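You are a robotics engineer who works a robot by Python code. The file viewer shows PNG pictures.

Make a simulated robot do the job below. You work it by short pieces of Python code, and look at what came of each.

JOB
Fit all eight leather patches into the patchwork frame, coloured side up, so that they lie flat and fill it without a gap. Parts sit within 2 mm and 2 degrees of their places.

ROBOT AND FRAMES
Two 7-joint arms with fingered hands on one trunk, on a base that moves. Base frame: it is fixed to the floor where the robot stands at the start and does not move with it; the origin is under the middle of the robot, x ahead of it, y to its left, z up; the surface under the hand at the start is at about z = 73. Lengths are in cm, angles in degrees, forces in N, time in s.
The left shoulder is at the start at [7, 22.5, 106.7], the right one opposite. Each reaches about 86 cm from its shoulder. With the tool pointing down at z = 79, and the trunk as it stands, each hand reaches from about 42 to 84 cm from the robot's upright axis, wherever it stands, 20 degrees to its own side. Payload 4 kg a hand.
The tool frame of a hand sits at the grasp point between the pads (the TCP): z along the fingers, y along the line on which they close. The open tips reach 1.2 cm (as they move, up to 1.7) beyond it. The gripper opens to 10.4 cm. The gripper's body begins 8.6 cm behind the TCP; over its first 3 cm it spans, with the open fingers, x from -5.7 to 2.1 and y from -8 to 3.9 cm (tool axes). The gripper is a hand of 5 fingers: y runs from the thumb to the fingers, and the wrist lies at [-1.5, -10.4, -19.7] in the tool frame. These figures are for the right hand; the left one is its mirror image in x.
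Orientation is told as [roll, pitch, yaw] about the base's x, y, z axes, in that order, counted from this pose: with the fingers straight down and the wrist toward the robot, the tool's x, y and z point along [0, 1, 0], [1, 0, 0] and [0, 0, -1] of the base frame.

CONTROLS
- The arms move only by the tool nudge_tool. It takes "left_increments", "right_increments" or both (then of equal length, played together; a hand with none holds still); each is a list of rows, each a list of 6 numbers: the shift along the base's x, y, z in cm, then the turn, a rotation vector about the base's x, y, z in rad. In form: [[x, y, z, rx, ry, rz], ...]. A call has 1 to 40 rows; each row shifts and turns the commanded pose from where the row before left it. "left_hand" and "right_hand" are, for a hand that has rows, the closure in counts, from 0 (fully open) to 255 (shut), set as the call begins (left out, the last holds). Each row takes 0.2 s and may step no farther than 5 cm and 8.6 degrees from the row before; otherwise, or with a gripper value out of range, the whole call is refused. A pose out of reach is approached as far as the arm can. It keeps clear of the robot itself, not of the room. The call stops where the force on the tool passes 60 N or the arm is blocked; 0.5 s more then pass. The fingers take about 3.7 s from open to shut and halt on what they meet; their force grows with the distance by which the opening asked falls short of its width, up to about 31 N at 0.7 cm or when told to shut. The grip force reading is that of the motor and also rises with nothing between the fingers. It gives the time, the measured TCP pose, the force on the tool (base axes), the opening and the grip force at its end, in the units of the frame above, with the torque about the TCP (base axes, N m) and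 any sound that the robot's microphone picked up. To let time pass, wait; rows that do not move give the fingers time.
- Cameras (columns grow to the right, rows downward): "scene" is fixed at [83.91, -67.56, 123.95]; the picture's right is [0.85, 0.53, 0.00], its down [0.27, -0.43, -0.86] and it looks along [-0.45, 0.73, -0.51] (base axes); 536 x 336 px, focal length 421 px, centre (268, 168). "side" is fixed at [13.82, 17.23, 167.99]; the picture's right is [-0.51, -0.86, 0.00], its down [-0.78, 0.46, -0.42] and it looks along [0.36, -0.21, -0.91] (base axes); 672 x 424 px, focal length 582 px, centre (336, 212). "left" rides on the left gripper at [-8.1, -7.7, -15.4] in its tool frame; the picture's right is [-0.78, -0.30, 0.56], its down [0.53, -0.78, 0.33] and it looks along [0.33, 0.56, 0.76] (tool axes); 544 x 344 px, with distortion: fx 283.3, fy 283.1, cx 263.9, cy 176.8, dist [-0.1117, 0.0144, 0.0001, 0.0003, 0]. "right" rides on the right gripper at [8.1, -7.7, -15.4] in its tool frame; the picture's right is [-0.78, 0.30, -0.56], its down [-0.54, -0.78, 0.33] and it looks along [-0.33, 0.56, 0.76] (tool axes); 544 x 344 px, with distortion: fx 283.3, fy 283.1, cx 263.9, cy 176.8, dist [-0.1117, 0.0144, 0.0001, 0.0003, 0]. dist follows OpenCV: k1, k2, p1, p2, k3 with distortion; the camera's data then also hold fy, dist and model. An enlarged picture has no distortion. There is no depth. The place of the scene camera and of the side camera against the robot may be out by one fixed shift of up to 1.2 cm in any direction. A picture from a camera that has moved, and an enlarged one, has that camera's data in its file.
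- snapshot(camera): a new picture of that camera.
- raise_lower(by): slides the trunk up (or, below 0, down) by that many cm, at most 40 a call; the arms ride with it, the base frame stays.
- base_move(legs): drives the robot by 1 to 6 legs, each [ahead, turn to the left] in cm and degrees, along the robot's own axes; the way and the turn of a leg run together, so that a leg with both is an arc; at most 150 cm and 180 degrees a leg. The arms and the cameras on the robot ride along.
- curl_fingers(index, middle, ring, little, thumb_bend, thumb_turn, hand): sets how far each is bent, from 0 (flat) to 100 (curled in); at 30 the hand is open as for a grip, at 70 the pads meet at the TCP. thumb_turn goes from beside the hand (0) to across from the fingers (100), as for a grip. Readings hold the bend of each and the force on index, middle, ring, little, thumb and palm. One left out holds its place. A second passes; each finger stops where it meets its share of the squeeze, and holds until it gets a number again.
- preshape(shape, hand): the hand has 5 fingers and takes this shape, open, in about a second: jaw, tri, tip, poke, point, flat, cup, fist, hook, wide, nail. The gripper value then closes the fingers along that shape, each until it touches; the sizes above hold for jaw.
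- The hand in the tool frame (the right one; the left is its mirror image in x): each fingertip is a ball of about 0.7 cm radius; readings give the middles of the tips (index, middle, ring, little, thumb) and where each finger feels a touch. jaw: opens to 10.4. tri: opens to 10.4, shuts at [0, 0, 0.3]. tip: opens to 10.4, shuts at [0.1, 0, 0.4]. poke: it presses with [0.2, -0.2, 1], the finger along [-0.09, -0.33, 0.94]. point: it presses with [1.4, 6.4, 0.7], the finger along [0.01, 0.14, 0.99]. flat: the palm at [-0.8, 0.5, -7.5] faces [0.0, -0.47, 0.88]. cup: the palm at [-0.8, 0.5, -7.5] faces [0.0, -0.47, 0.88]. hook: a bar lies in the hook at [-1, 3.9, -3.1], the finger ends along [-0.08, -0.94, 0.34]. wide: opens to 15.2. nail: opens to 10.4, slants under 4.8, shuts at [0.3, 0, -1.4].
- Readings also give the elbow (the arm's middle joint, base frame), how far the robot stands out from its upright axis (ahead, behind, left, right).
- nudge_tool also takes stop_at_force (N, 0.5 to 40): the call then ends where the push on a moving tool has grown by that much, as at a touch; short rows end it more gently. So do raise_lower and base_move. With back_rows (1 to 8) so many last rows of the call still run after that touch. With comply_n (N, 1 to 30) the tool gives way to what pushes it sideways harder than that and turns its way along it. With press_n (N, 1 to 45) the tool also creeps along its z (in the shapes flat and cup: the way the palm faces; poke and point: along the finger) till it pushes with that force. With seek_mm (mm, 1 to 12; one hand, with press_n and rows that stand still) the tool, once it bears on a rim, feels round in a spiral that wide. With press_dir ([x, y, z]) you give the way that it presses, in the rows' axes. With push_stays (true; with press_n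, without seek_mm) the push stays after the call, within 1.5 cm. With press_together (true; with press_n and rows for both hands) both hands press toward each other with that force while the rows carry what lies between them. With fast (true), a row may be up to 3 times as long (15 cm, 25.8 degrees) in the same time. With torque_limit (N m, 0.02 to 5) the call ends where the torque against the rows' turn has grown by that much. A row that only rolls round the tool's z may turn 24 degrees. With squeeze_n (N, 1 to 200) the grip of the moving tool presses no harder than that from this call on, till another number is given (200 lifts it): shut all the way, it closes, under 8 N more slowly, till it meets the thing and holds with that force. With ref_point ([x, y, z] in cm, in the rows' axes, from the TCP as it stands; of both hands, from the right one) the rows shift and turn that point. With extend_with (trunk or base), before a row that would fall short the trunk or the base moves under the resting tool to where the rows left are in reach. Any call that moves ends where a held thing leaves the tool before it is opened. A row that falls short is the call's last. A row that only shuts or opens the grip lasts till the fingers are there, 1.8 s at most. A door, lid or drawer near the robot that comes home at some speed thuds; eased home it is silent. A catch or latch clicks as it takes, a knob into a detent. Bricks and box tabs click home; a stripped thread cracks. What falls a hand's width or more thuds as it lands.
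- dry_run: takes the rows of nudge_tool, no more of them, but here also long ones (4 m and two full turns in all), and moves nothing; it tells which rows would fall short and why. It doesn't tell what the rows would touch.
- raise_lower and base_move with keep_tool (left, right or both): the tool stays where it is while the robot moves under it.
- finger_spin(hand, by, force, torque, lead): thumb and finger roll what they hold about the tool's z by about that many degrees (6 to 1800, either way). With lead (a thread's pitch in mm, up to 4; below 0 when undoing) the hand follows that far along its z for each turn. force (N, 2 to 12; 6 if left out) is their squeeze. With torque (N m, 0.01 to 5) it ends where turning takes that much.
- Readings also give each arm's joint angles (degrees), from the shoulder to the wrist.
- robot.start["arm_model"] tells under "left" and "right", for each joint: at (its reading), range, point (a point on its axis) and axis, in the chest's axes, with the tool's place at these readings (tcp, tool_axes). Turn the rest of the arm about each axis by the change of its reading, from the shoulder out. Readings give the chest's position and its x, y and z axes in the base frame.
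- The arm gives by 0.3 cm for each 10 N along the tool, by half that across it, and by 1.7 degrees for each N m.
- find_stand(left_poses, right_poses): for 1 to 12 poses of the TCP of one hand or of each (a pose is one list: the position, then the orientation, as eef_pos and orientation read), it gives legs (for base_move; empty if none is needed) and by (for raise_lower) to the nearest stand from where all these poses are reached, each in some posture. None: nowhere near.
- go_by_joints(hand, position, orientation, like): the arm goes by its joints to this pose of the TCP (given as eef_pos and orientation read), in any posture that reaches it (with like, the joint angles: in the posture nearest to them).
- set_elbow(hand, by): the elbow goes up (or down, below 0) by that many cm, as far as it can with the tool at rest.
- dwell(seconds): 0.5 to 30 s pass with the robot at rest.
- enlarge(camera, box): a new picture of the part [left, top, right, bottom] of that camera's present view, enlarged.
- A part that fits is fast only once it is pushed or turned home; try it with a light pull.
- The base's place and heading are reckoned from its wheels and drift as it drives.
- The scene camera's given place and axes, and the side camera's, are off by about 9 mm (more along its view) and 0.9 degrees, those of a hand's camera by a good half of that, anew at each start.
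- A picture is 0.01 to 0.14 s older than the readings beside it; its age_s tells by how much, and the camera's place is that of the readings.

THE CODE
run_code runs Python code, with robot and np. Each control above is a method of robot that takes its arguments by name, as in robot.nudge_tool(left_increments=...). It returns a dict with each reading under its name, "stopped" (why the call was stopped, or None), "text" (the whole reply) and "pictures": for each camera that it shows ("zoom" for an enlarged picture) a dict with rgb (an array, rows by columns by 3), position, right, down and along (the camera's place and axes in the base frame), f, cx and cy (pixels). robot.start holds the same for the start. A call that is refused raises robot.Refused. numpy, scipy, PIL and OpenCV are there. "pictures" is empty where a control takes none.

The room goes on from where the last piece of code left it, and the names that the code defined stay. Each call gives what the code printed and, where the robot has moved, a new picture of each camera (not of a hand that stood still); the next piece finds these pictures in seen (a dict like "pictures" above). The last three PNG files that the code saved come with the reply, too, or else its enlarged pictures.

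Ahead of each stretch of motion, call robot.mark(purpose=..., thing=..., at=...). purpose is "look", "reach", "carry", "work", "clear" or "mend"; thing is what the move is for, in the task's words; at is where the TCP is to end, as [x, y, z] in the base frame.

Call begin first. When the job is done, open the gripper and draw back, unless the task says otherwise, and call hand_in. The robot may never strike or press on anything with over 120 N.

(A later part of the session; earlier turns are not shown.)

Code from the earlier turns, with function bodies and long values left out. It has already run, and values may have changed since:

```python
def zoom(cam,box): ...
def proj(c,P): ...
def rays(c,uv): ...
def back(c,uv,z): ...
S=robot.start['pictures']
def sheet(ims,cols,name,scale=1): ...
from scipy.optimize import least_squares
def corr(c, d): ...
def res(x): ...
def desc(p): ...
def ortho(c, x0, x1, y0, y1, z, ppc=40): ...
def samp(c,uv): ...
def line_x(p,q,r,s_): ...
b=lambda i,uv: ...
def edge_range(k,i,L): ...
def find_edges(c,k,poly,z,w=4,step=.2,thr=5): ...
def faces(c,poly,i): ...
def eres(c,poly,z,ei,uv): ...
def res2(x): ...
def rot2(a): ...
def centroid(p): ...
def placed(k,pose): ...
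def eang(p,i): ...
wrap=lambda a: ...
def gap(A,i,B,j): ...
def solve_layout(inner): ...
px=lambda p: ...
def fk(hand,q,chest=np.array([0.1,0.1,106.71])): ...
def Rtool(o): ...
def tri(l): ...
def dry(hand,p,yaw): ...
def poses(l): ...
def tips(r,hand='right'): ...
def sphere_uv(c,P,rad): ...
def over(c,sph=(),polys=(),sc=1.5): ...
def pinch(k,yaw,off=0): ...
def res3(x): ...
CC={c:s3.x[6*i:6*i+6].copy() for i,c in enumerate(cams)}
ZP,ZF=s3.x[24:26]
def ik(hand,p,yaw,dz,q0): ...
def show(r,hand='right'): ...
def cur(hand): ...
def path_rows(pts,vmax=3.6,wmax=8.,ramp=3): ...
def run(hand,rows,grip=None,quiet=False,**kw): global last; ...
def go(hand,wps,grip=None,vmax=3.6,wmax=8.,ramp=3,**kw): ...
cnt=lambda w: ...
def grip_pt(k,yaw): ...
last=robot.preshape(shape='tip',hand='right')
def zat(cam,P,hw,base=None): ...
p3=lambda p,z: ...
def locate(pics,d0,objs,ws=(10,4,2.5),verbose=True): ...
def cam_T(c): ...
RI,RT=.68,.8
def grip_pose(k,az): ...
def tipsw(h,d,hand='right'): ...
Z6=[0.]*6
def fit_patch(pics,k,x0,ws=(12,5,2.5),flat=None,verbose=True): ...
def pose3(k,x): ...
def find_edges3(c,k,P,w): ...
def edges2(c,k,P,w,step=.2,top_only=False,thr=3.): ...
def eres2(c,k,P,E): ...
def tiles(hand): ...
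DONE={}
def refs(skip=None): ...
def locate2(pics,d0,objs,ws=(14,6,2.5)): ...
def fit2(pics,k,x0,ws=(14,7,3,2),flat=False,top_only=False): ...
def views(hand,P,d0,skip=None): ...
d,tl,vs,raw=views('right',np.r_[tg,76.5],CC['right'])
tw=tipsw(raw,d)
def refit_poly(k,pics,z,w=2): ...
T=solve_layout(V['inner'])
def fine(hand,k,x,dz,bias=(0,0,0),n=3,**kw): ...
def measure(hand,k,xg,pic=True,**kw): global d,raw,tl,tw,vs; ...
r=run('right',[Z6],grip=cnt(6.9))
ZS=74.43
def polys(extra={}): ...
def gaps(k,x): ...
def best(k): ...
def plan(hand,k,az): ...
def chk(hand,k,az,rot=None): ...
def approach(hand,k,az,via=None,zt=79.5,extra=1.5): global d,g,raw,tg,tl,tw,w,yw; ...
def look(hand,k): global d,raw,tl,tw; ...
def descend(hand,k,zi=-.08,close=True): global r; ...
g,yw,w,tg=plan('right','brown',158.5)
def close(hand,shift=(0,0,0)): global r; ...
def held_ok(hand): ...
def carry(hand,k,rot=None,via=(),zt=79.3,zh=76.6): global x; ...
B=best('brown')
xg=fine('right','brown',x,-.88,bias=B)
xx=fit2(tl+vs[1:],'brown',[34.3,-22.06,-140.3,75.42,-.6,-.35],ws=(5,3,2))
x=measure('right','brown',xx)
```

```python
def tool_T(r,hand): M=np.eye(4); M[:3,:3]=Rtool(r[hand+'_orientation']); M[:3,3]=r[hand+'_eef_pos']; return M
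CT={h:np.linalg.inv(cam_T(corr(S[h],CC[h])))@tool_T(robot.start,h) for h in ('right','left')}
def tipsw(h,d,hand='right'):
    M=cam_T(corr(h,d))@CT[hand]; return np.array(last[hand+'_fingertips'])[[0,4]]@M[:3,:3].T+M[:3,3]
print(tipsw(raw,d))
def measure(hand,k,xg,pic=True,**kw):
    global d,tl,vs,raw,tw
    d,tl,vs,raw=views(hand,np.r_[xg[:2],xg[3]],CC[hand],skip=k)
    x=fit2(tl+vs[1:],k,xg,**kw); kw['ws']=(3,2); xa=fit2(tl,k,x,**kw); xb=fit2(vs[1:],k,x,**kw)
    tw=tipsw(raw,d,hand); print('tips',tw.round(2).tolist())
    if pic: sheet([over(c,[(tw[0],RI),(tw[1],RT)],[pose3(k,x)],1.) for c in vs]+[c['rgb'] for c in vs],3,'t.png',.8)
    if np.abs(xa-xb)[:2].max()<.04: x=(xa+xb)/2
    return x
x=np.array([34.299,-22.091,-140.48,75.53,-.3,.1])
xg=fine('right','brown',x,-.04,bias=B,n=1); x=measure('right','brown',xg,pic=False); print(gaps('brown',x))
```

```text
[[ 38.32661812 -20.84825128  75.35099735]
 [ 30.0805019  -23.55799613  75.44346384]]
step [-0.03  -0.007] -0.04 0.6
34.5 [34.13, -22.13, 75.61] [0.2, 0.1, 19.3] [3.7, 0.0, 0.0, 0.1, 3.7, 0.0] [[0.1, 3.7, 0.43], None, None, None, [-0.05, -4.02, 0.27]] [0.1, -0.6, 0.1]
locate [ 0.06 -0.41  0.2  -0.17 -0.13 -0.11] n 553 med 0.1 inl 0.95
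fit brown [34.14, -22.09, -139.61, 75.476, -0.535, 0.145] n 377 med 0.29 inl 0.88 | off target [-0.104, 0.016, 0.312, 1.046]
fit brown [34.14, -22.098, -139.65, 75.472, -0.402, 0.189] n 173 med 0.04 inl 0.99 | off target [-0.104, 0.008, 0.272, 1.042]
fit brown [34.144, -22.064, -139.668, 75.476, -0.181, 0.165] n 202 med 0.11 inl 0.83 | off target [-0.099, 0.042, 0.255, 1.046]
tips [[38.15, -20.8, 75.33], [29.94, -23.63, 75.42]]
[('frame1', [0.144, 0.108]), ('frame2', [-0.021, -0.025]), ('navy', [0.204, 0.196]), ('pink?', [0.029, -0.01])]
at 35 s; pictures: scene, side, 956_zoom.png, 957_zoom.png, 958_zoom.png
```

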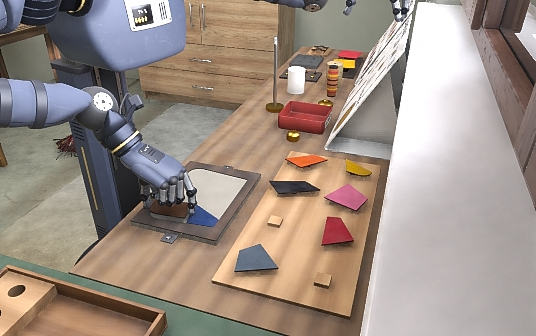

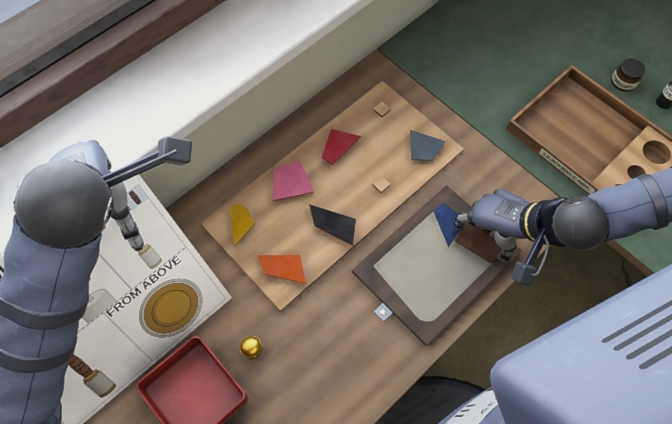

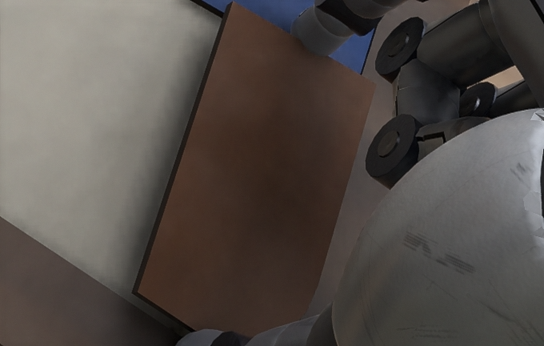

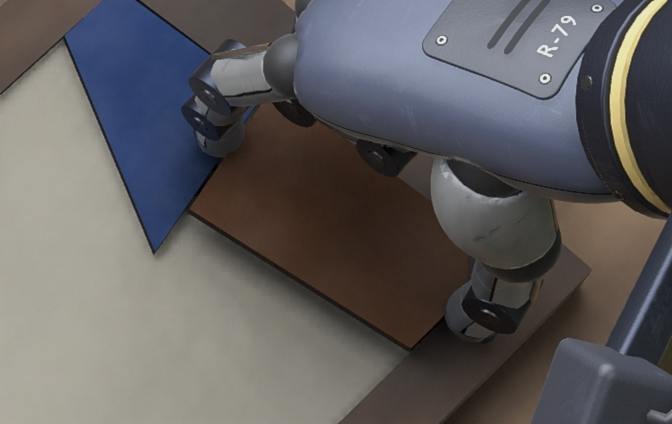

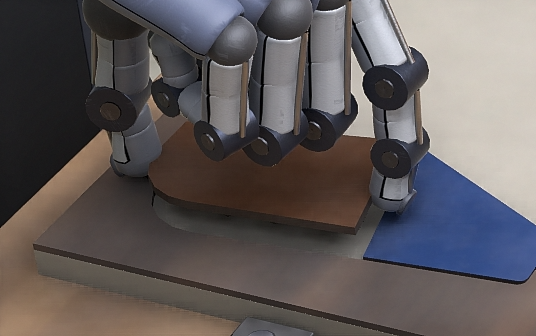

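```python
def trim(hand,k,dx,dy,dz=0,da=0):
    global x
    r=run(hand,[[float(dx),float(dy),float(dz),0.,0.,float(np.radians(da))]],quiet=True); print(r['t'],r[hand+'_eef_pos'],r[hand+'_joint angles'],r[hand+'_finger forces'])
    x=measure(hand,k,x+[dx,dy,da,dz,0,0]); print(gaps(k,x))
print(last['right_joint angles'])
trim('right','brown',.1,0,-.02)
```

```text
[50.2, 76.6, -94.8, 140.9, 12.3, -53.1, 70.2]
34.9 [34.15, -22.14, 75.62] [50.3, 76.4, -94.8, 140.8, 12.4, -53.1, 70.2] [3.7, 0.1, 0.0, 0.1, 3.7, 0.0]
locate [-0.   -0.33  0.27 -0.18 -0.25 -0.07] n 545 med 0.1 inl 0.96
fit brown [34.23, -22.058, -139.659, 75.448, -0.19, 0.22] n 365 med 0.27 inl 0.85 | off target [-0.013, 0.048, 0.264, 1.018]
fit brown [34.232, -22.051, -139.668, 75.451, -0.406, 0.187] n 172 med 0.04 inl 0.99 | off target [-0.011, 0.055, 0.254, 1.021]
fit brown [34.201, -22.077, -139.636, 75.451, -0.118, 0.275] n 203 med 0.14 inl 0.83 | off target [-0.042, 0.029, 0.287, 1.021]
tips [[38.24, -20.75, 75.31], [30.03, -23.58, 75.4]]
[('frame1', [0.138, 0.101]), ('frame2', [0.056, 0.052]), ('navy', [0.129, 0.121]), ('pink?', [0.044, 0.003])]
at 35 s; pictures: scene, side, t.png
```

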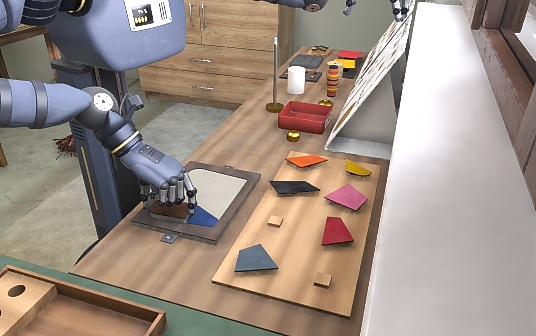

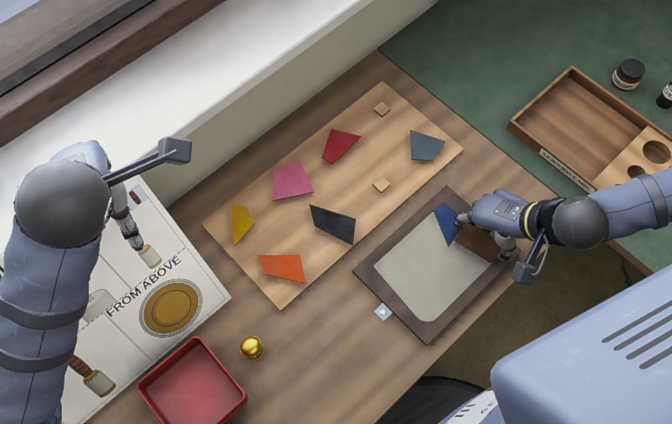

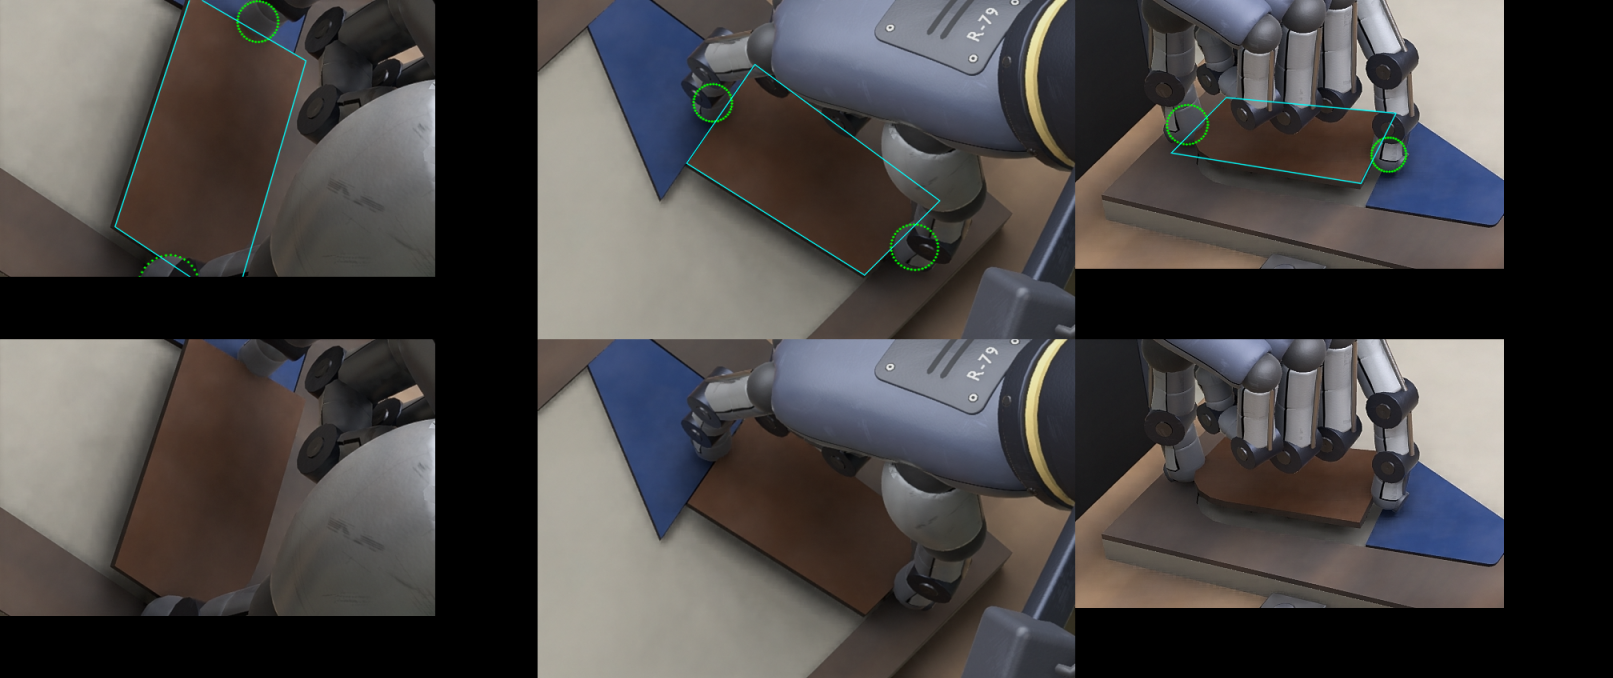

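```python
def reloc(c,objs):
    dd=np.zeros(2)
    for w in (4,2):
        cc=corr(c,np.r_[0,0,0,dd,0]); l=[(k,P,edges2(cc,k,P,w,top_only=to)) for k,P,to in objs]; l=[e for e in l if len(e[2])]
        o=least_squares(lambda v:np.concatenate([v/.01]+[eres2(corr(c,np.r_[0,0,0,v,0]),k,P,E) for k,P,E in l]),dd,loss='cauchy',f_scale=w/4,x_scale=.01); dd=o.x
    print('reloc px',(np.radians(dd)*c['f']).round(2),len(o.fun),end='; ')
    return corr(c,np.r_[0,0,0,dd,0])
v2=[reloc(c,refs('brown')) for c in vs[1:]]; fit2(v2,'brown',x,ws=(3,2)); fit2(tl+v2,'brown',x,ws=(3,2))
def views(hand,P,d0,skip=None):
    tl=tiles(hand); d=locate2(tl,d0,refs(skip))
    hv=corr(zat(hand,P,110),d)
    return d,[corr(c,d) for c in tl],[hv]+[reloc(corr(zat(c,P,hw,S[c]),CC[c]),refs(skip)) for c,hw in (('side',56),('scene',45))],tl[0]
def release(hand,k):
    global x
    robot.mark(purpose='clear',thing=k+' leather patch',at=last[hand+'_eef_pos'])
    x0=x.copy(); r=run(hand,[Z6],grip=max(0,cnt(w+1.0)),quiet=True); print(r['t'],r[hand+'_opening'],r[hand+'_finger forces'],[l for l in r['text'].split('\n') if 'sound' in l or 'heard' in l])
    x=measure(hand,k,np.r_[x0[:3],ZS,0,0],top_only=True,ws=(10,5,3,2)); print('shift in drop',(x-x0)[:3].round(3)); print(gaps(k,x))
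release('right','brown')
```

```text
reloc px [-0.09  0.07] 112; reloc px [ 0.07 -0.02] 252; fit brown [34.198, -22.077, -139.631, 75.452, -0.119, 0.264] n 203 med 0.14 inl 0.83 | off target [-0.045, 0.029, 0.291, 1.022]
fit brown [34.229, -22.057, -139.662, 75.45, -0.195, 0.231] n 365 med 0.25 inl 0.84 | off target [-0.014, 0.049, 0.26, 1.02]
36.4 8.39 [0.0, 0.0, 0.0, 0.1, 0.0, 0.1] []
locate [-0.01 -0.34  0.27 -0.19 -0.24 -0.07] n 610 med 0.13 inl 0.97
reloc px [-0.2   0.07] 121; reloc px [-0.04  0.22] 281; fit brown [34.245, -22.107, -140.041, 74.417, 0.181, -0.058] n 296 med 0.08 inl 0.96 | off target [0.002, -0.001, -0.118, -0.013]
fit brown [34.245, -22.104, -140.013, 74.421, 0.183, -0.064] n 139 med 0.05 inl 1.0 | off target [0.001, 0.002, -0.09, -0.009]
fit brown [34.241, -22.11, -140.073, 74.417, 0.12, 0.038] n 164 med 0.04 inl 0.92 | off target [-0.002, -0.004, -0.15, -0.013]
tips [[39.06, -20.38, 75.22], [29.51, -23.82, 75.45]]
shift in drop [ 0.026 -0.043 -0.391]
[('frame1', [0.062, 0.08]), ('frame2', [0.055, 0.079]), ('navy', [0.14, 0.099]), ('pink?', [0.069, 0.078])]
at 36 s; pictures: scene, right, side, t.png
```

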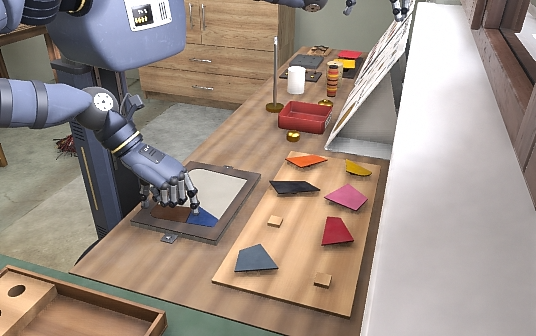

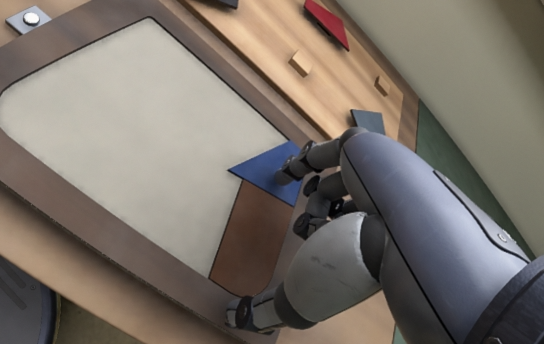

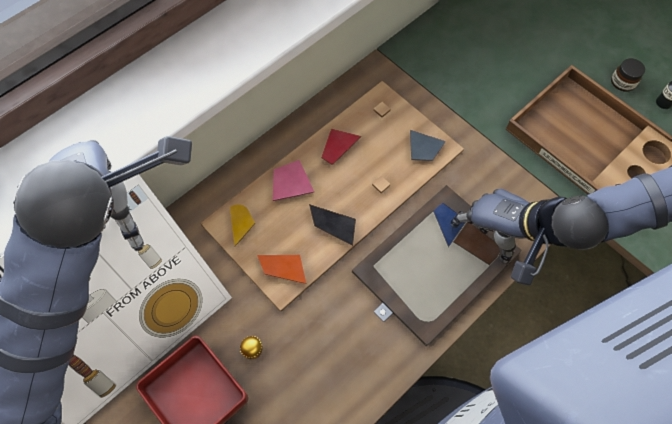

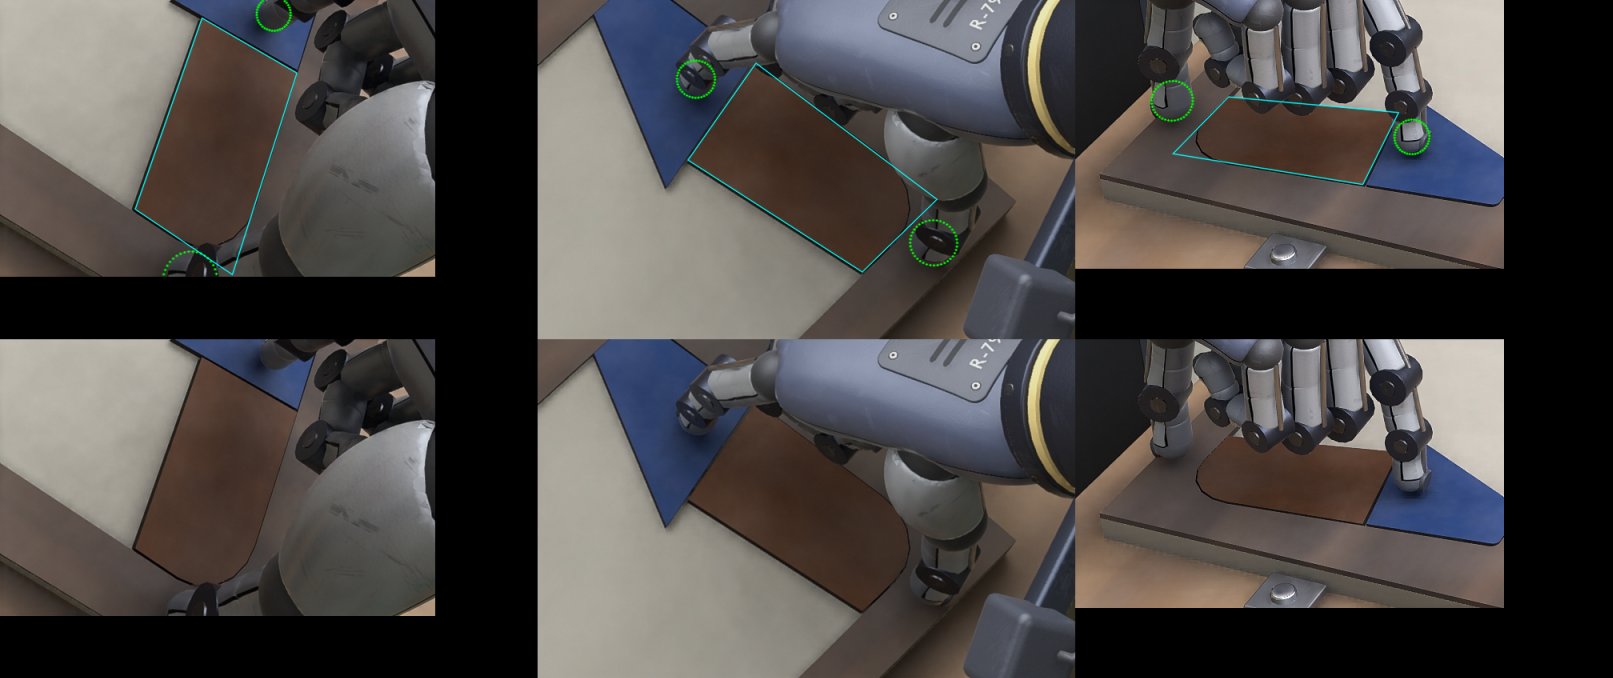

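```python
DONE['brown']=x.copy(); ZS=74.425
DONE['navy']=fit2(tl+vs[1:],'navy',DONE['navy'],ws=(3,2),top_only=True)
def descend(hand,k,zi=-.08):
    global r
    v=tw[0]-tw[1]; dd=np.r_[.8*(g-tw.mean(0)[:2]),ZP+zi-tw[0,2],.7*np.radians(wrap(yw-np.degrees(np.arctan2(v[1],v[0]))))]
    r=run(hand,[[float(dd[0]*a),float(dd[1]*a),float(dd[2]*b),0.,0.,float(dd[3]*a)] for a,b in zip([.5,.35,.15],[.35,.4,.25])],quiet=True)
    look(hand,k); e=tw.mean(0)[:2]-g
    if ZP-.25<tw[:,2].mean()<ZP+.08 and abs(e@rot2(yw)[:,1])<.2:
        close(hand); return held_ok(hand)
    print('NOT CLOSED'); return False
c_=cur('right')
approach('right','pink',71.5,via=[[c_[0]+.5,c_[1],78.8,c_[3]]])
ok=descend('right','pink'); print(ok)
```

```text
fit navy [40.154, -20.076, -74.488, 74.423, 0.088, -0.02] n 264 med 0.05 inl 0.95 | off target [0.028, 0.044, 0.492, -0.002]
t 39.6 stop None {'eef_pos': [61.61, 0.1, 76.82], 'orientation': [0.2, 0.3, 71.4], 'ft_force': [0.8, 0.6, 0.4], 'ft_torque': [0.01, 0.02, 0.05], 'opening': 7.93, 'grasp_force': 0.0, 'shape': 'tip', 'bend': [39.0, 93.0, 95.0, 96.0, 41.0, 99.0], 'finger forces': [0.1, 0.0, 0.0, 0.0, 0.0, 0.0], 'fingertips': [[0.04, 4.81, 0.4], [-0.91, -0.37, -4.73], [-2.5, -0.73, -5.47], [-3.74, -0.84, -6.04], [-0.02, -4.73, 0.24]], 'joint angles': [72.1, 18.3, -88.2, 63.6, 97.0, -46.8, -34.8], 'elbow': [37.47, -31.04, 103.04]} chest [0.06, -0.04, 112.66]
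["right joints allow a turn about the tool's z of: [150.0, -40.0]"]
locate [ 0.05 -0.31  0.13 -0.19 -0.11 -0.14] n 415 med 0.09 inl 1.0
tips [[63.12, 4.59, 76.62], [60.14, -4.47, 76.79]] off [ 0.12 -0.  ] 0.08
locate [-0.04 -0.44  0.14 -0.09 -0.15 -0.09] n 403 med 0.11 inl 0.99
tips [[63.04, 4.65, 74.89], [60.05, -4.41, 75.06]] off [0.04 0.05] 0.03
{'eef_pos': [61.55, 0.23, 75.01], 'opening': 6.05, 'finger forces': [3.2, 0.0, 0.0, 0.0, 3.2, 0.1], 'touch': [[-0.07, 3.21, 0.34], None, None, None, [0.13, -3.17, 0.33]]} [0.0, 3.67, 0.43] [0.03, -3.78, 0.29]
True
at 42 s; pictures: scene, right, side, t.png
```

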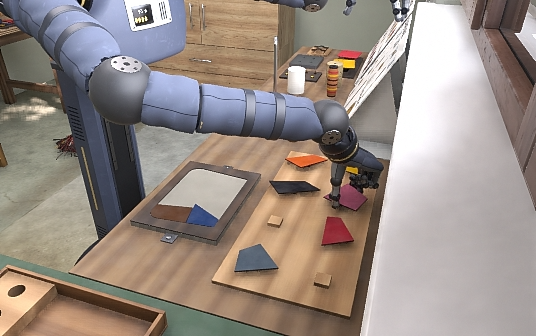

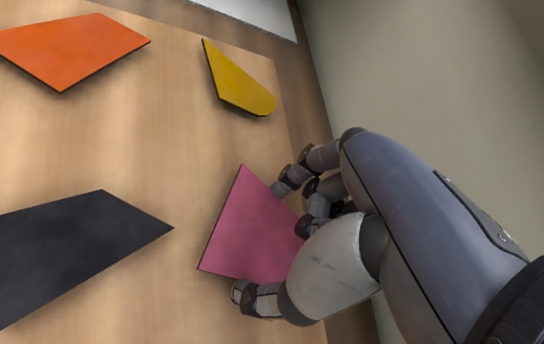

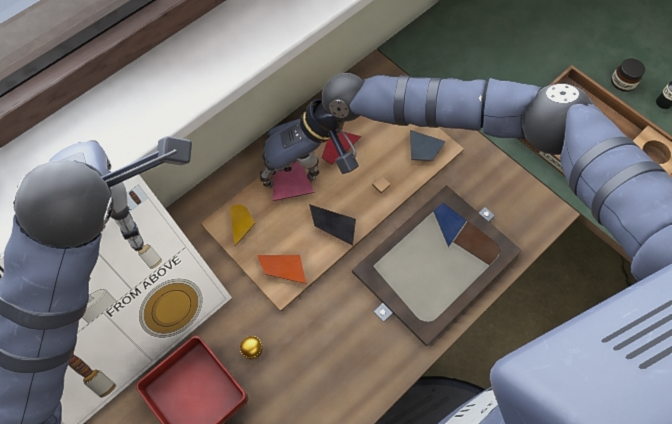

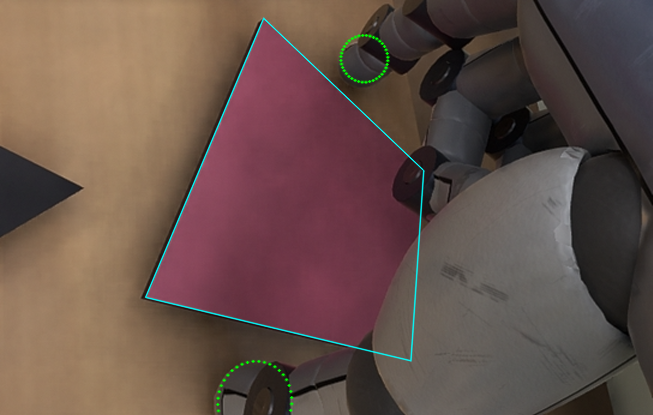

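```python
carry('right','pink',zh=76.35)
B=best('pink'); print(B)
def zrel(ui,ut):
    # how far down till the lower of the two tips is just clear of what lies under it
    return max(ui+.86-tw[0,2],ut+.96-tw[1,2])
print(zrel(ZS-.3,ZS))
if max(abs(x[4]),abs(x[5]))<2.5:
    xg=fine('right','pink',x,zrel(ZS-.3,ZS)+.05,bias=B); x=measure('right','pink',xg); print(gaps('pink',x))
```

```text
t 45.5 stop None {'eef_pos': [32.39, -17.18, 76.46], 'orientation': [0.1, 0.0, 101.8], 'ft_force': [-0.1, -0.2, -0.1], 'ft_torque': [0.02, 0.02, 0.02], 'opening': 6.05, 'grasp_force': 4.0, 'shape': 'tip', 'bend': [47.0, 98.0, 100.0, 100.0, 46.0, 100.0], 'finger forces': [3.2, 0.1, 0.0, 0.0, 3.2, 0.1], 'fingertips': [[0.0, 3.67, 0.43], [-0.82, -0.33, -5.55], [-2.55, -0.58, -6.2], [-3.75, -0.68, -6.79], [0.03, -3.78, 0.29]], 'touch': [[0.09, 3.19, 0.44], None, None, None, [0.08, -3.11, 0.34]], 'joint angles': [65.7, 66.5, -95.9, 123.9, 97.4, -47.5, -56.8], 'elbow': [20.69, -52.12, 106.31]} chest [0.01, 0.03, 112.64]
["right joints allow a turn about the tool's z of: [70.0, -200.0]"]
locate [ 0.01 -0.38  0.4  -0.33 -0.1  -0.19] n 257 med 0.21 inl 0.82
reloc px [-0.13  0.11] 78; reloc px [0.03 0.07] 272; fit pink [32.346, -17.127, 30.589, 76.447, 0.75, -0.468] n 389 med 0.21 inl 0.93 | off target [0.064, -0.097, 0.524, 2.022]
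fit pink [32.363, -17.017, 30.663, 76.305, 0.862, -0.319] n 160 med 0.1 inl 0.94 | off target [0.081, 0.013, 0.598, 1.88]
fit pink [32.353, -17.134, 30.558, 76.446, 0.617, -0.528] n 257 med 0.12 inl 0.94 | off target [0.071, -0.104, 0.493, 2.021]
tips [[31.78, -13.36, 76.21], [33.27, -20.66, 76.35]]
[-0.009696   -0.00473049 -0.00285874]
-0.9694502420991427
step [-0.074  0.092] -0.919 -0.53
46.4 [32.3, -16.98, 75.66] [0.4, -0.1, 101.5] [3.3, 0.1, 0.1, 0.0, 3.3, 0.0] [[0.08, 3.25, 0.35], None, None, None, [0.18, -3.19, 0.29]] [0.6, 0.0, 0.2]
locate [ 0.1  -0.33  0.27 -0.09 -0.29 -0.07] n 265 med 0.13 inl 0.89
reloc px [-0.19  0.14] 82; reloc px [-0.    0.16] 290; fit pink [32.221, -17.041, 30.076, 75.61, 0.308, -0.343] n 422 med 0.2 inl 0.87 | off target [-0.061, -0.011, 0.011, 1.185]
fit pink [32.244, -16.985, 30.362, 75.479, 1.248, 0.162] n 158 med 0.07 inl 0.94 | off target [-0.038, 0.044, 0.297, 1.054]
fit pink [32.229, -17.033, 30.114, 75.628, 0.58, -0.275] n 268 med 0.1 inl 0.91 | off target [-0.053, -0.004, 0.049, 1.203]
tips [[31.68, -13.34, 75.43], [33.12, -20.65, 75.56]]
[('frame2', [0.006, 0.005]), ('black?', [0.082, 0.088]), ('orange?', [0.132, 0.128]), ('brown', [0.082, 0.093]), ('navy', [0.147, 0.138])]
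at 46 s; pictures: scene, right, side, t.png
```

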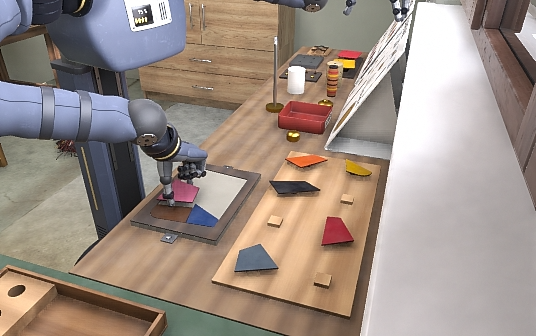

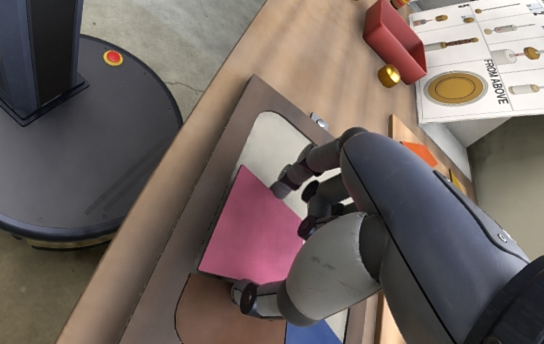

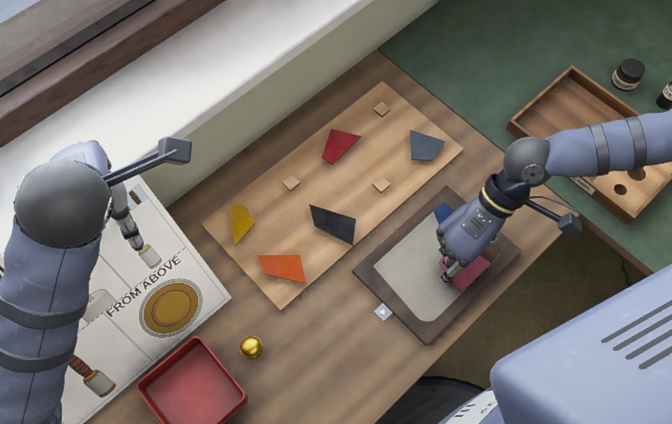

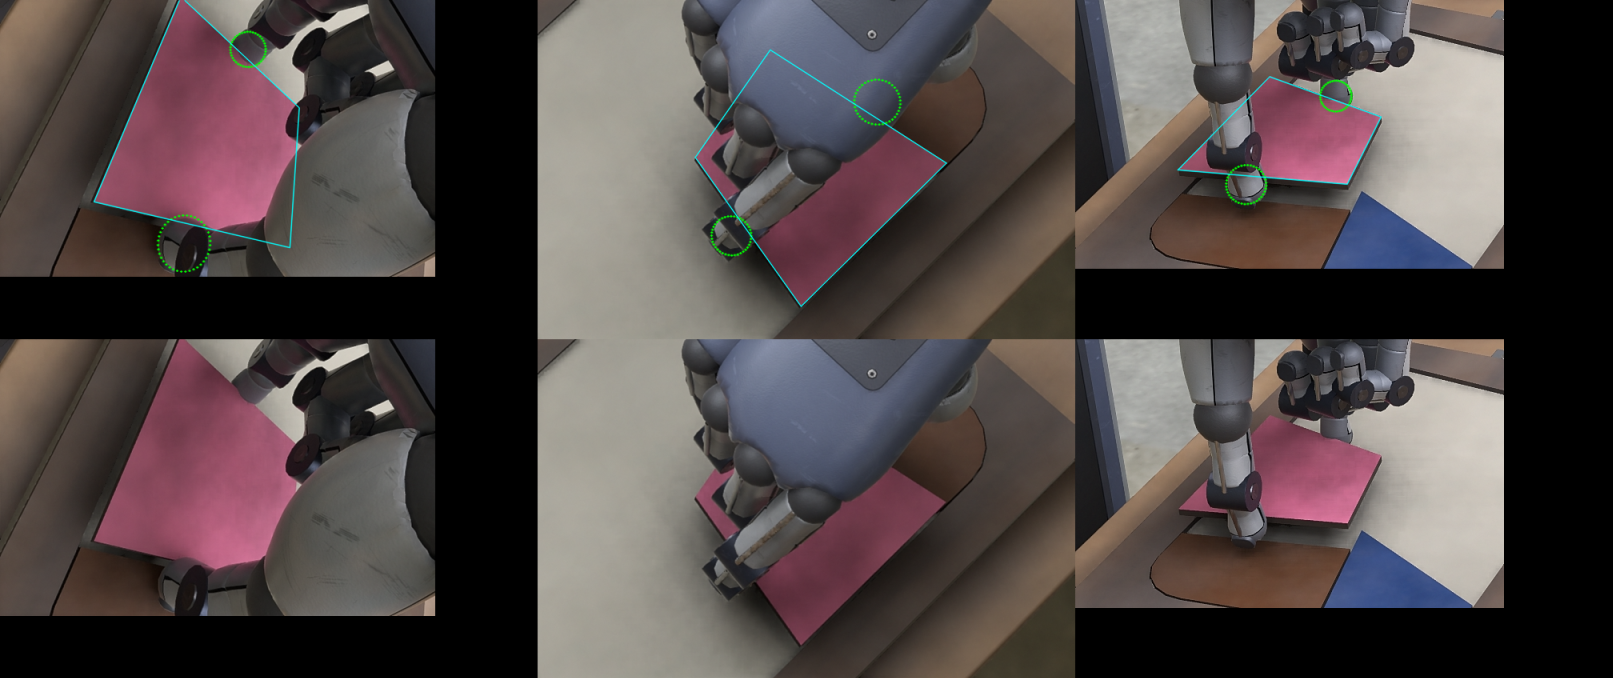

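```python
trim('right','pink',.085,.015,-.16)
```

```text
47.0 [32.44, -16.96, 75.37] [64.4, 65.9, -96.3, 123.0, 96.2, -46.2, -56.6] [3.2, 0.0, 0.0, 0.0, 3.1, 0.0]
locate [ 0.04 -0.25  0.16 -0.22 -0.25 -0.11] n 252 med 0.1 inl 0.92
reloc px [ 0.19 -0.3 ] 75; reloc px [0.02 0.15] 276; fit pink [32.323, -17.008, 30.022, 75.356, 0.509, -0.27] n 419 med 0.15 inl 0.9 | off target [0.041, 0.022, -0.042, 0.931]
fit pink [32.336, -16.971, 30.184, 75.286, 0.912, -0.049] n 160 med 0.07 inl 0.96 | off target [0.054, 0.058, 0.119, 0.861]
fit pink [32.327, -17.011, 30.017, 75.359, 0.548, -0.344] n 261 med 0.15 inl 0.91 | off target [0.046, 0.018, -0.047, 0.934]
tips [[31.78, -13.31, 75.19], [33.22, -20.62, 75.33]]
[('frame2', [0.109, 0.115]), ('black?', [0.052, 0.052]), ('orange?', [0.027, 0.02]), ('brown', [0.076, 0.08]), ('navy', [0.043, 0.033])]
at 47 s; pictures: scene, side, t.png
```

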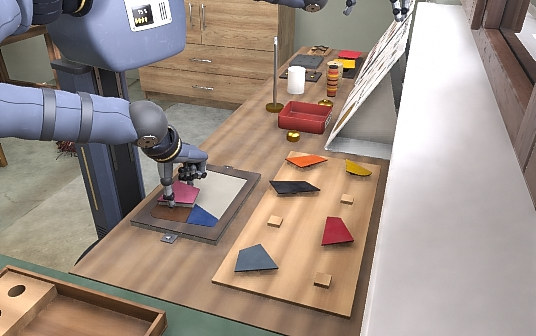

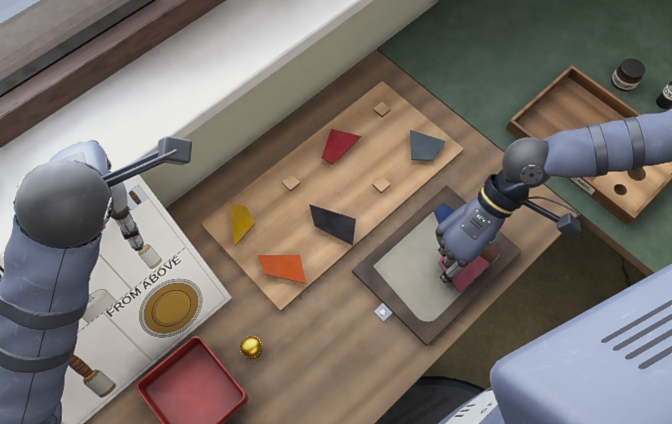

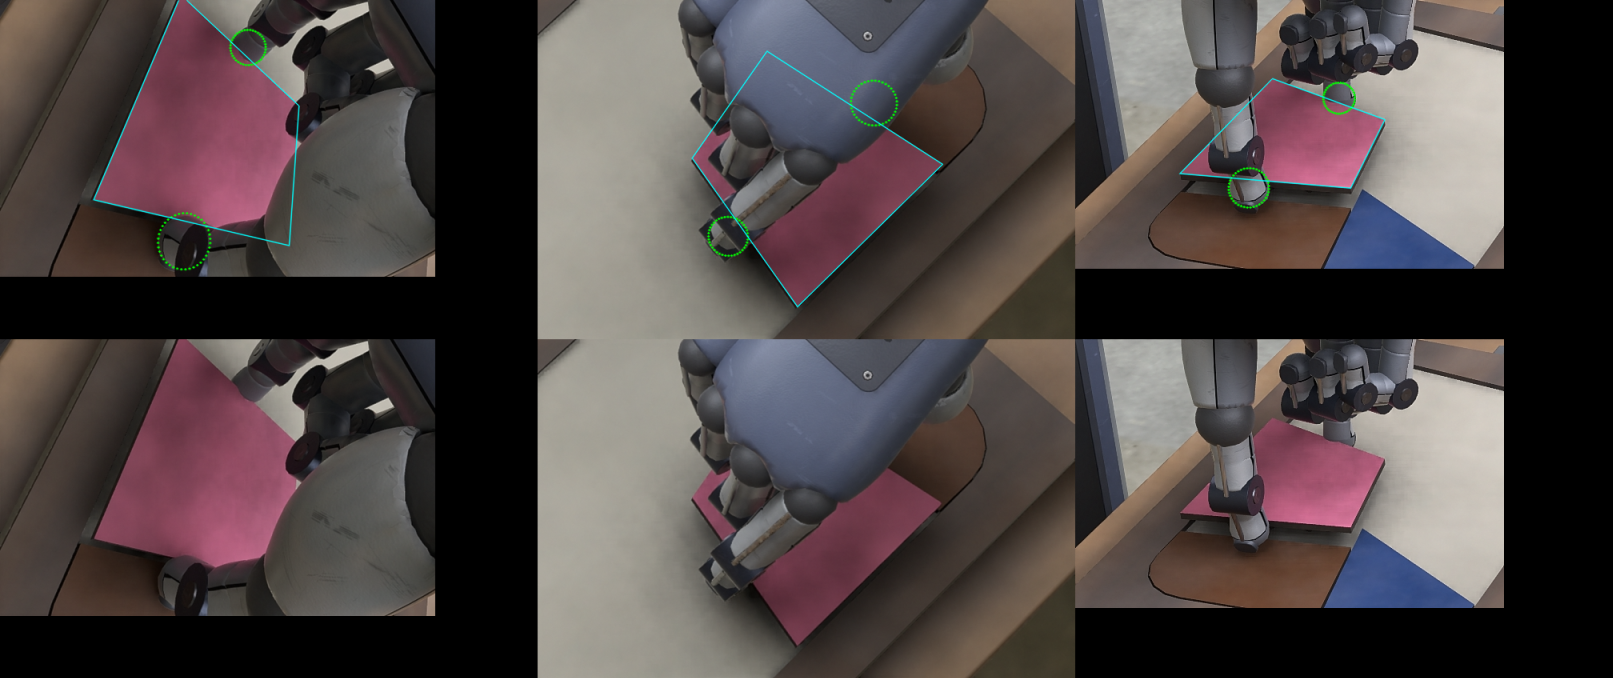

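```python
release('right','pink')
for k in DONE: fit2(tl+vs[1:],k,DONE[k],ws=(4,3,2),top_only=True)
```

```text
48.3 7.38 [0.0, 0.0, 0.0, 0.0, 0.0, 0.0] []
locate [ 0.05 -0.18  0.07 -0.11 -0.3  -0.07] n 274 med 0.17 inl 0.85
reloc px [-0.21  0.03] 88; reloc px [0.04 0.24] 351; fit pink [32.303, -17.042, 30.191, 74.414, -0.434, -0.086] n 339 med 0.23 inl 0.79 | off target [0.022, -0.012, 0.126, -0.011]
fit pink [32.307, -17.09, 30.323, 74.438, 0.134, 0.254] n 160 med 0.05 inl 0.96 | off target [0.026, -0.06, 0.258, 0.013]
fit pink [32.295, -17.023, 30.271, 74.423, -0.058, -0.011] n 193 med 0.09 inl 0.94 | off target [0.014, 0.006, 0.206, -0.002]
tips [[31.62, -12.71, 75.37], [33.31, -21.38, 75.3]]
shift in drop [-0.02  -0.034  0.169]
[('frame2', [0.093, 0.077]), ('black?', [0.078, 0.097]), ('orange?', [0.053, 0.057]), ('brown', [0.041, 0.067]), ('navy', [0.065, 0.059])]
fit navy [40.15, -20.079, -74.587, 74.418, 0.034, 0.004] n 111 med 0.08 inl 0.85 | off target [0.025, 0.041, 0.394, -0.007]
fit brown [34.237, -22.105, -139.892, 74.432, 0.76, 0.236] n 167 med 0.19 inl 0.93 | off target [-0.007, 0.001, 0.031, 0.007]
at 48 s; pictures: scene, right, side, t.png
```

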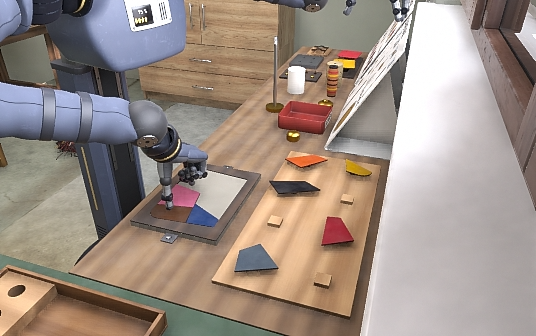

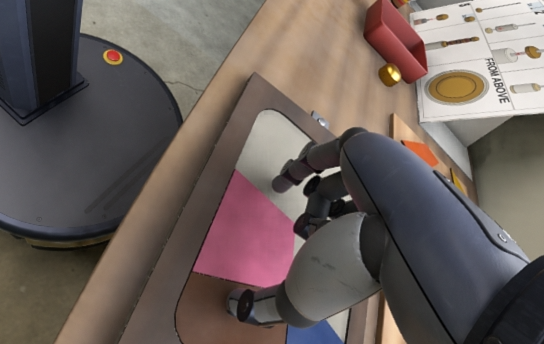

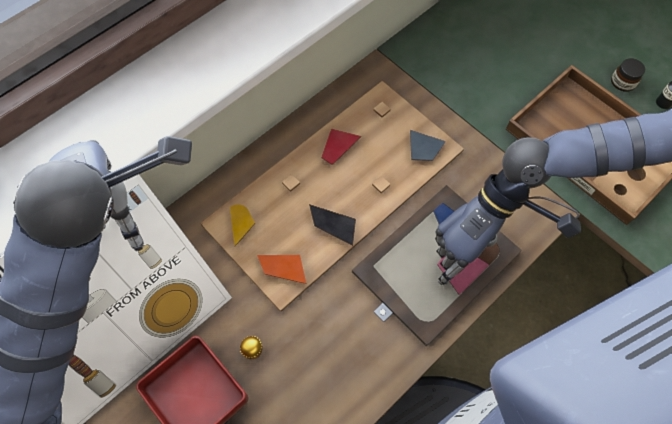

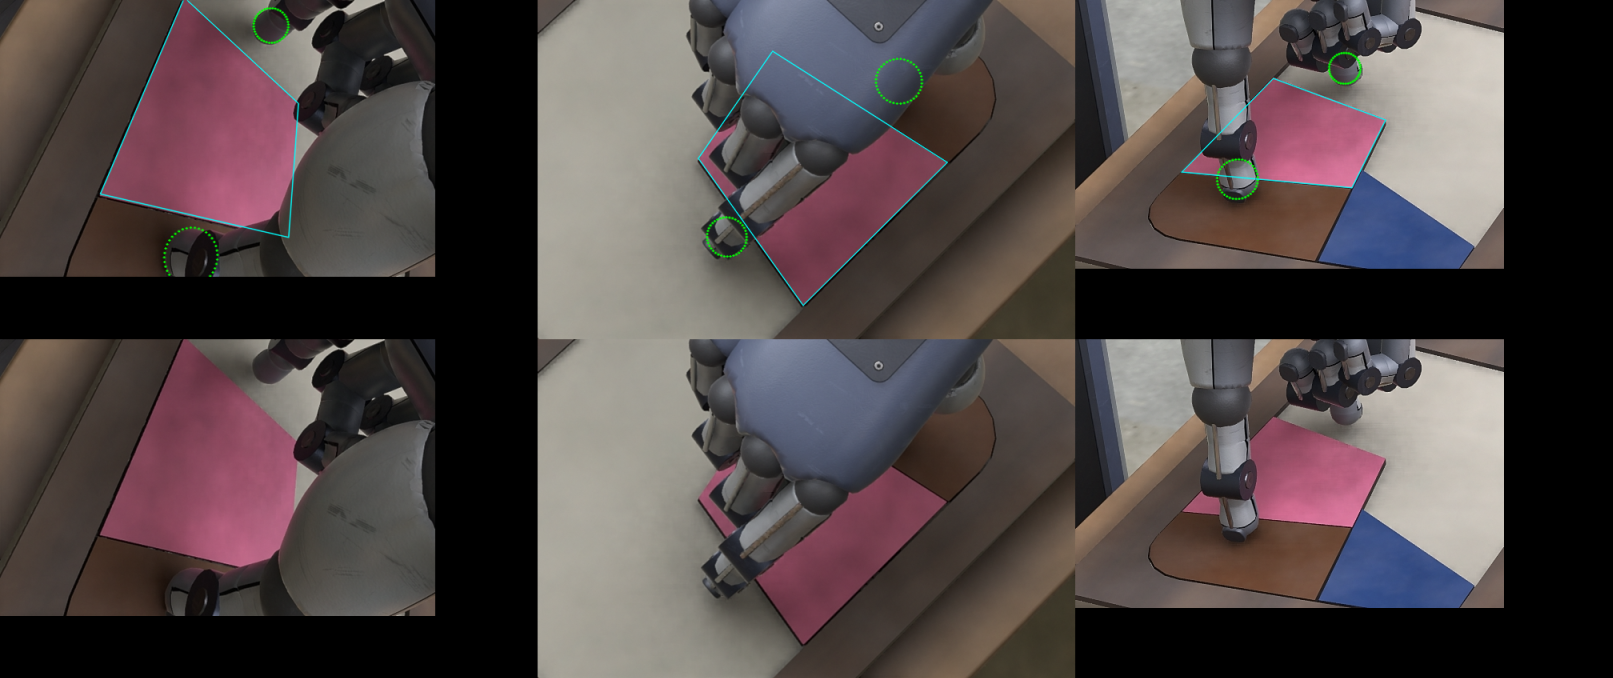

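```python
DONE['pink']=fit2(vs[1:],'pink',np.r_[x[:3],ZS,0,0],ws=(3,2),top_only=True)
def joint(rawt,fixed,k,x0,d0,dprior,top_only=False,ws=(4,2)):
    v=np.r_[x0,d0]; objs=refs(k)
    for w_ in ws:
        P=pose3(k,v[:6]); HE=[]
        for c in rawt:
            cc=corr(c,v[6:]); l=[(kk,Q,edges2(cc,kk,Q,w_,step=.3,top_only=to)) for kk,Q,to in objs]+[(k,None,edges2(cc,k,P,w_,top_only=top_only))]
            HE.append((c,[e for e in l if len(e[2])]))
        FE=[(c,edges2(c,k,P,w_,top_only=top_only)) for c in fixed]; FE=[e for e in FE if len(e[1])]
        def f(v):
            P=pose3(k,v[:6]); r=[eres2(c,k,P,E) for c,E in FE]
            for c,l in HE:
                cc=corr(c,v[6:]); r+=[eres2(cc,kk,P if Q is None else Q,E) for kk,Q,E in l]
            r=np.concatenate(r); s=w_/4
            return np.r_[np.sign(r)*s*np.sqrt(np.log1p((r/s)**2)),(v[6:]-dprior)/.15]
        o=least_squares(f,v,x_scale=[1,1,10,1,10,10,1,1,1,3,3,3]); v=o.x
    x=v[:6]; print('JOINT',k,np.round(x,3).tolist(),'n',len(o.fun),'med',np.median(np.abs(o.fun)).round(2),'| off target',np.round([x[0]-T[k][0],x[1]-T[k][1],wrap(x[2]-T[k][2]),x[3]-ZS],3).tolist())
    return x,v[6:]
def measure(hand,k,xg,pic=True,**kw):
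    global d,tl,vs,raw,tw,rawt
    P=np.r_[xg[:2],xg[3]]; rawt=tiles(hand); raw=rawt[0]; d=locate2(rawt,CC[hand],refs(k)); hv=zat(hand,P,110)
    fx=[reloc(corr(zat(c,P,hw,S[c]),CC[c]),refs(k)) for c,hw in (('side',56),('scene',45))]
    x=fit2([corr(c,d) for c in rawt]+fx,k,xg,**kw); kw['ws']=(3,2); xb=fit2(fx,k,x,**kw)
    x,d=joint(rawt,fx,k,x,d,CC[hand],kw.get('top_only',False))
    tl=[corr(c,d) for c in rawt]; vs=[corr(hv,d)]+fx
    tw=tipsw(raw,d,hand); print('tips',tw.round(2).tolist())
    if pic: sheet([over(c,[(tw[0],RI),(tw[1],RT)],[pose3(k,x)],1.) for c in vs]+[c['rgb'] for c in vs],3,'t.png',.8)
    return x
c_=cur('right'); g,yw,w,tg=plan('right','orange',-37)
approach('right','orange',-37,via=[[c_[0]+.5,c_[1],79,c_[3]],[42,-4,80,50]])
```

```text
fit pink [32.295, -17.023, 30.271, 74.423, -0.058, -0.011] n 193 med 0.1 inl 0.94 | off target [0.014, 0.006, 0.206, -0.002]
t 53.0 stop None {'eef_pos': [47.53, 9.0, 76.82], 'orientation': [-0.2, 0.0, -37.4], 'ft_force': [0.0, 0.9, -0.2], 'ft_torque': [-0.01, -0.02, 0.0], 'opening': 5.52, 'grasp_force': 0.0, 'shape': 'tip', 'bend': [48.0, 93.0, 95.0, 96.0, 49.0, 100.0], 'finger forces': [0.1, 0.0, 0.0, 0.1, 0.1, 0.0], 'fingertips': [[0.01, 3.59, 0.41], [-0.85, -0.35, -4.72], [-2.48, -0.66, -5.46], [-3.74, -0.84, -6.12], [-0.05, -3.62, 0.28]], 'joint angles': [57.9, -6.8, -84.6, 82.2, 24.2, -113.0, 115.5], 'elbow': [34.58, -16.2, 95.74]} chest [-0.01, 0.08, 112.76]
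["right joints allow a turn about the tool's z of: [50.0, -220.0]"]
locate [ 0.2  -0.48  0.3  -0.29 -0.15 -0.07] n 407 med 0.13 inl 0.87
tips [[50.47, 6.77, 76.69], [44.7, 11.09, 76.82]] off [-0.02 -0.2 ] 0.3
at 53 s; pictures: scene, right, side, t.png
```

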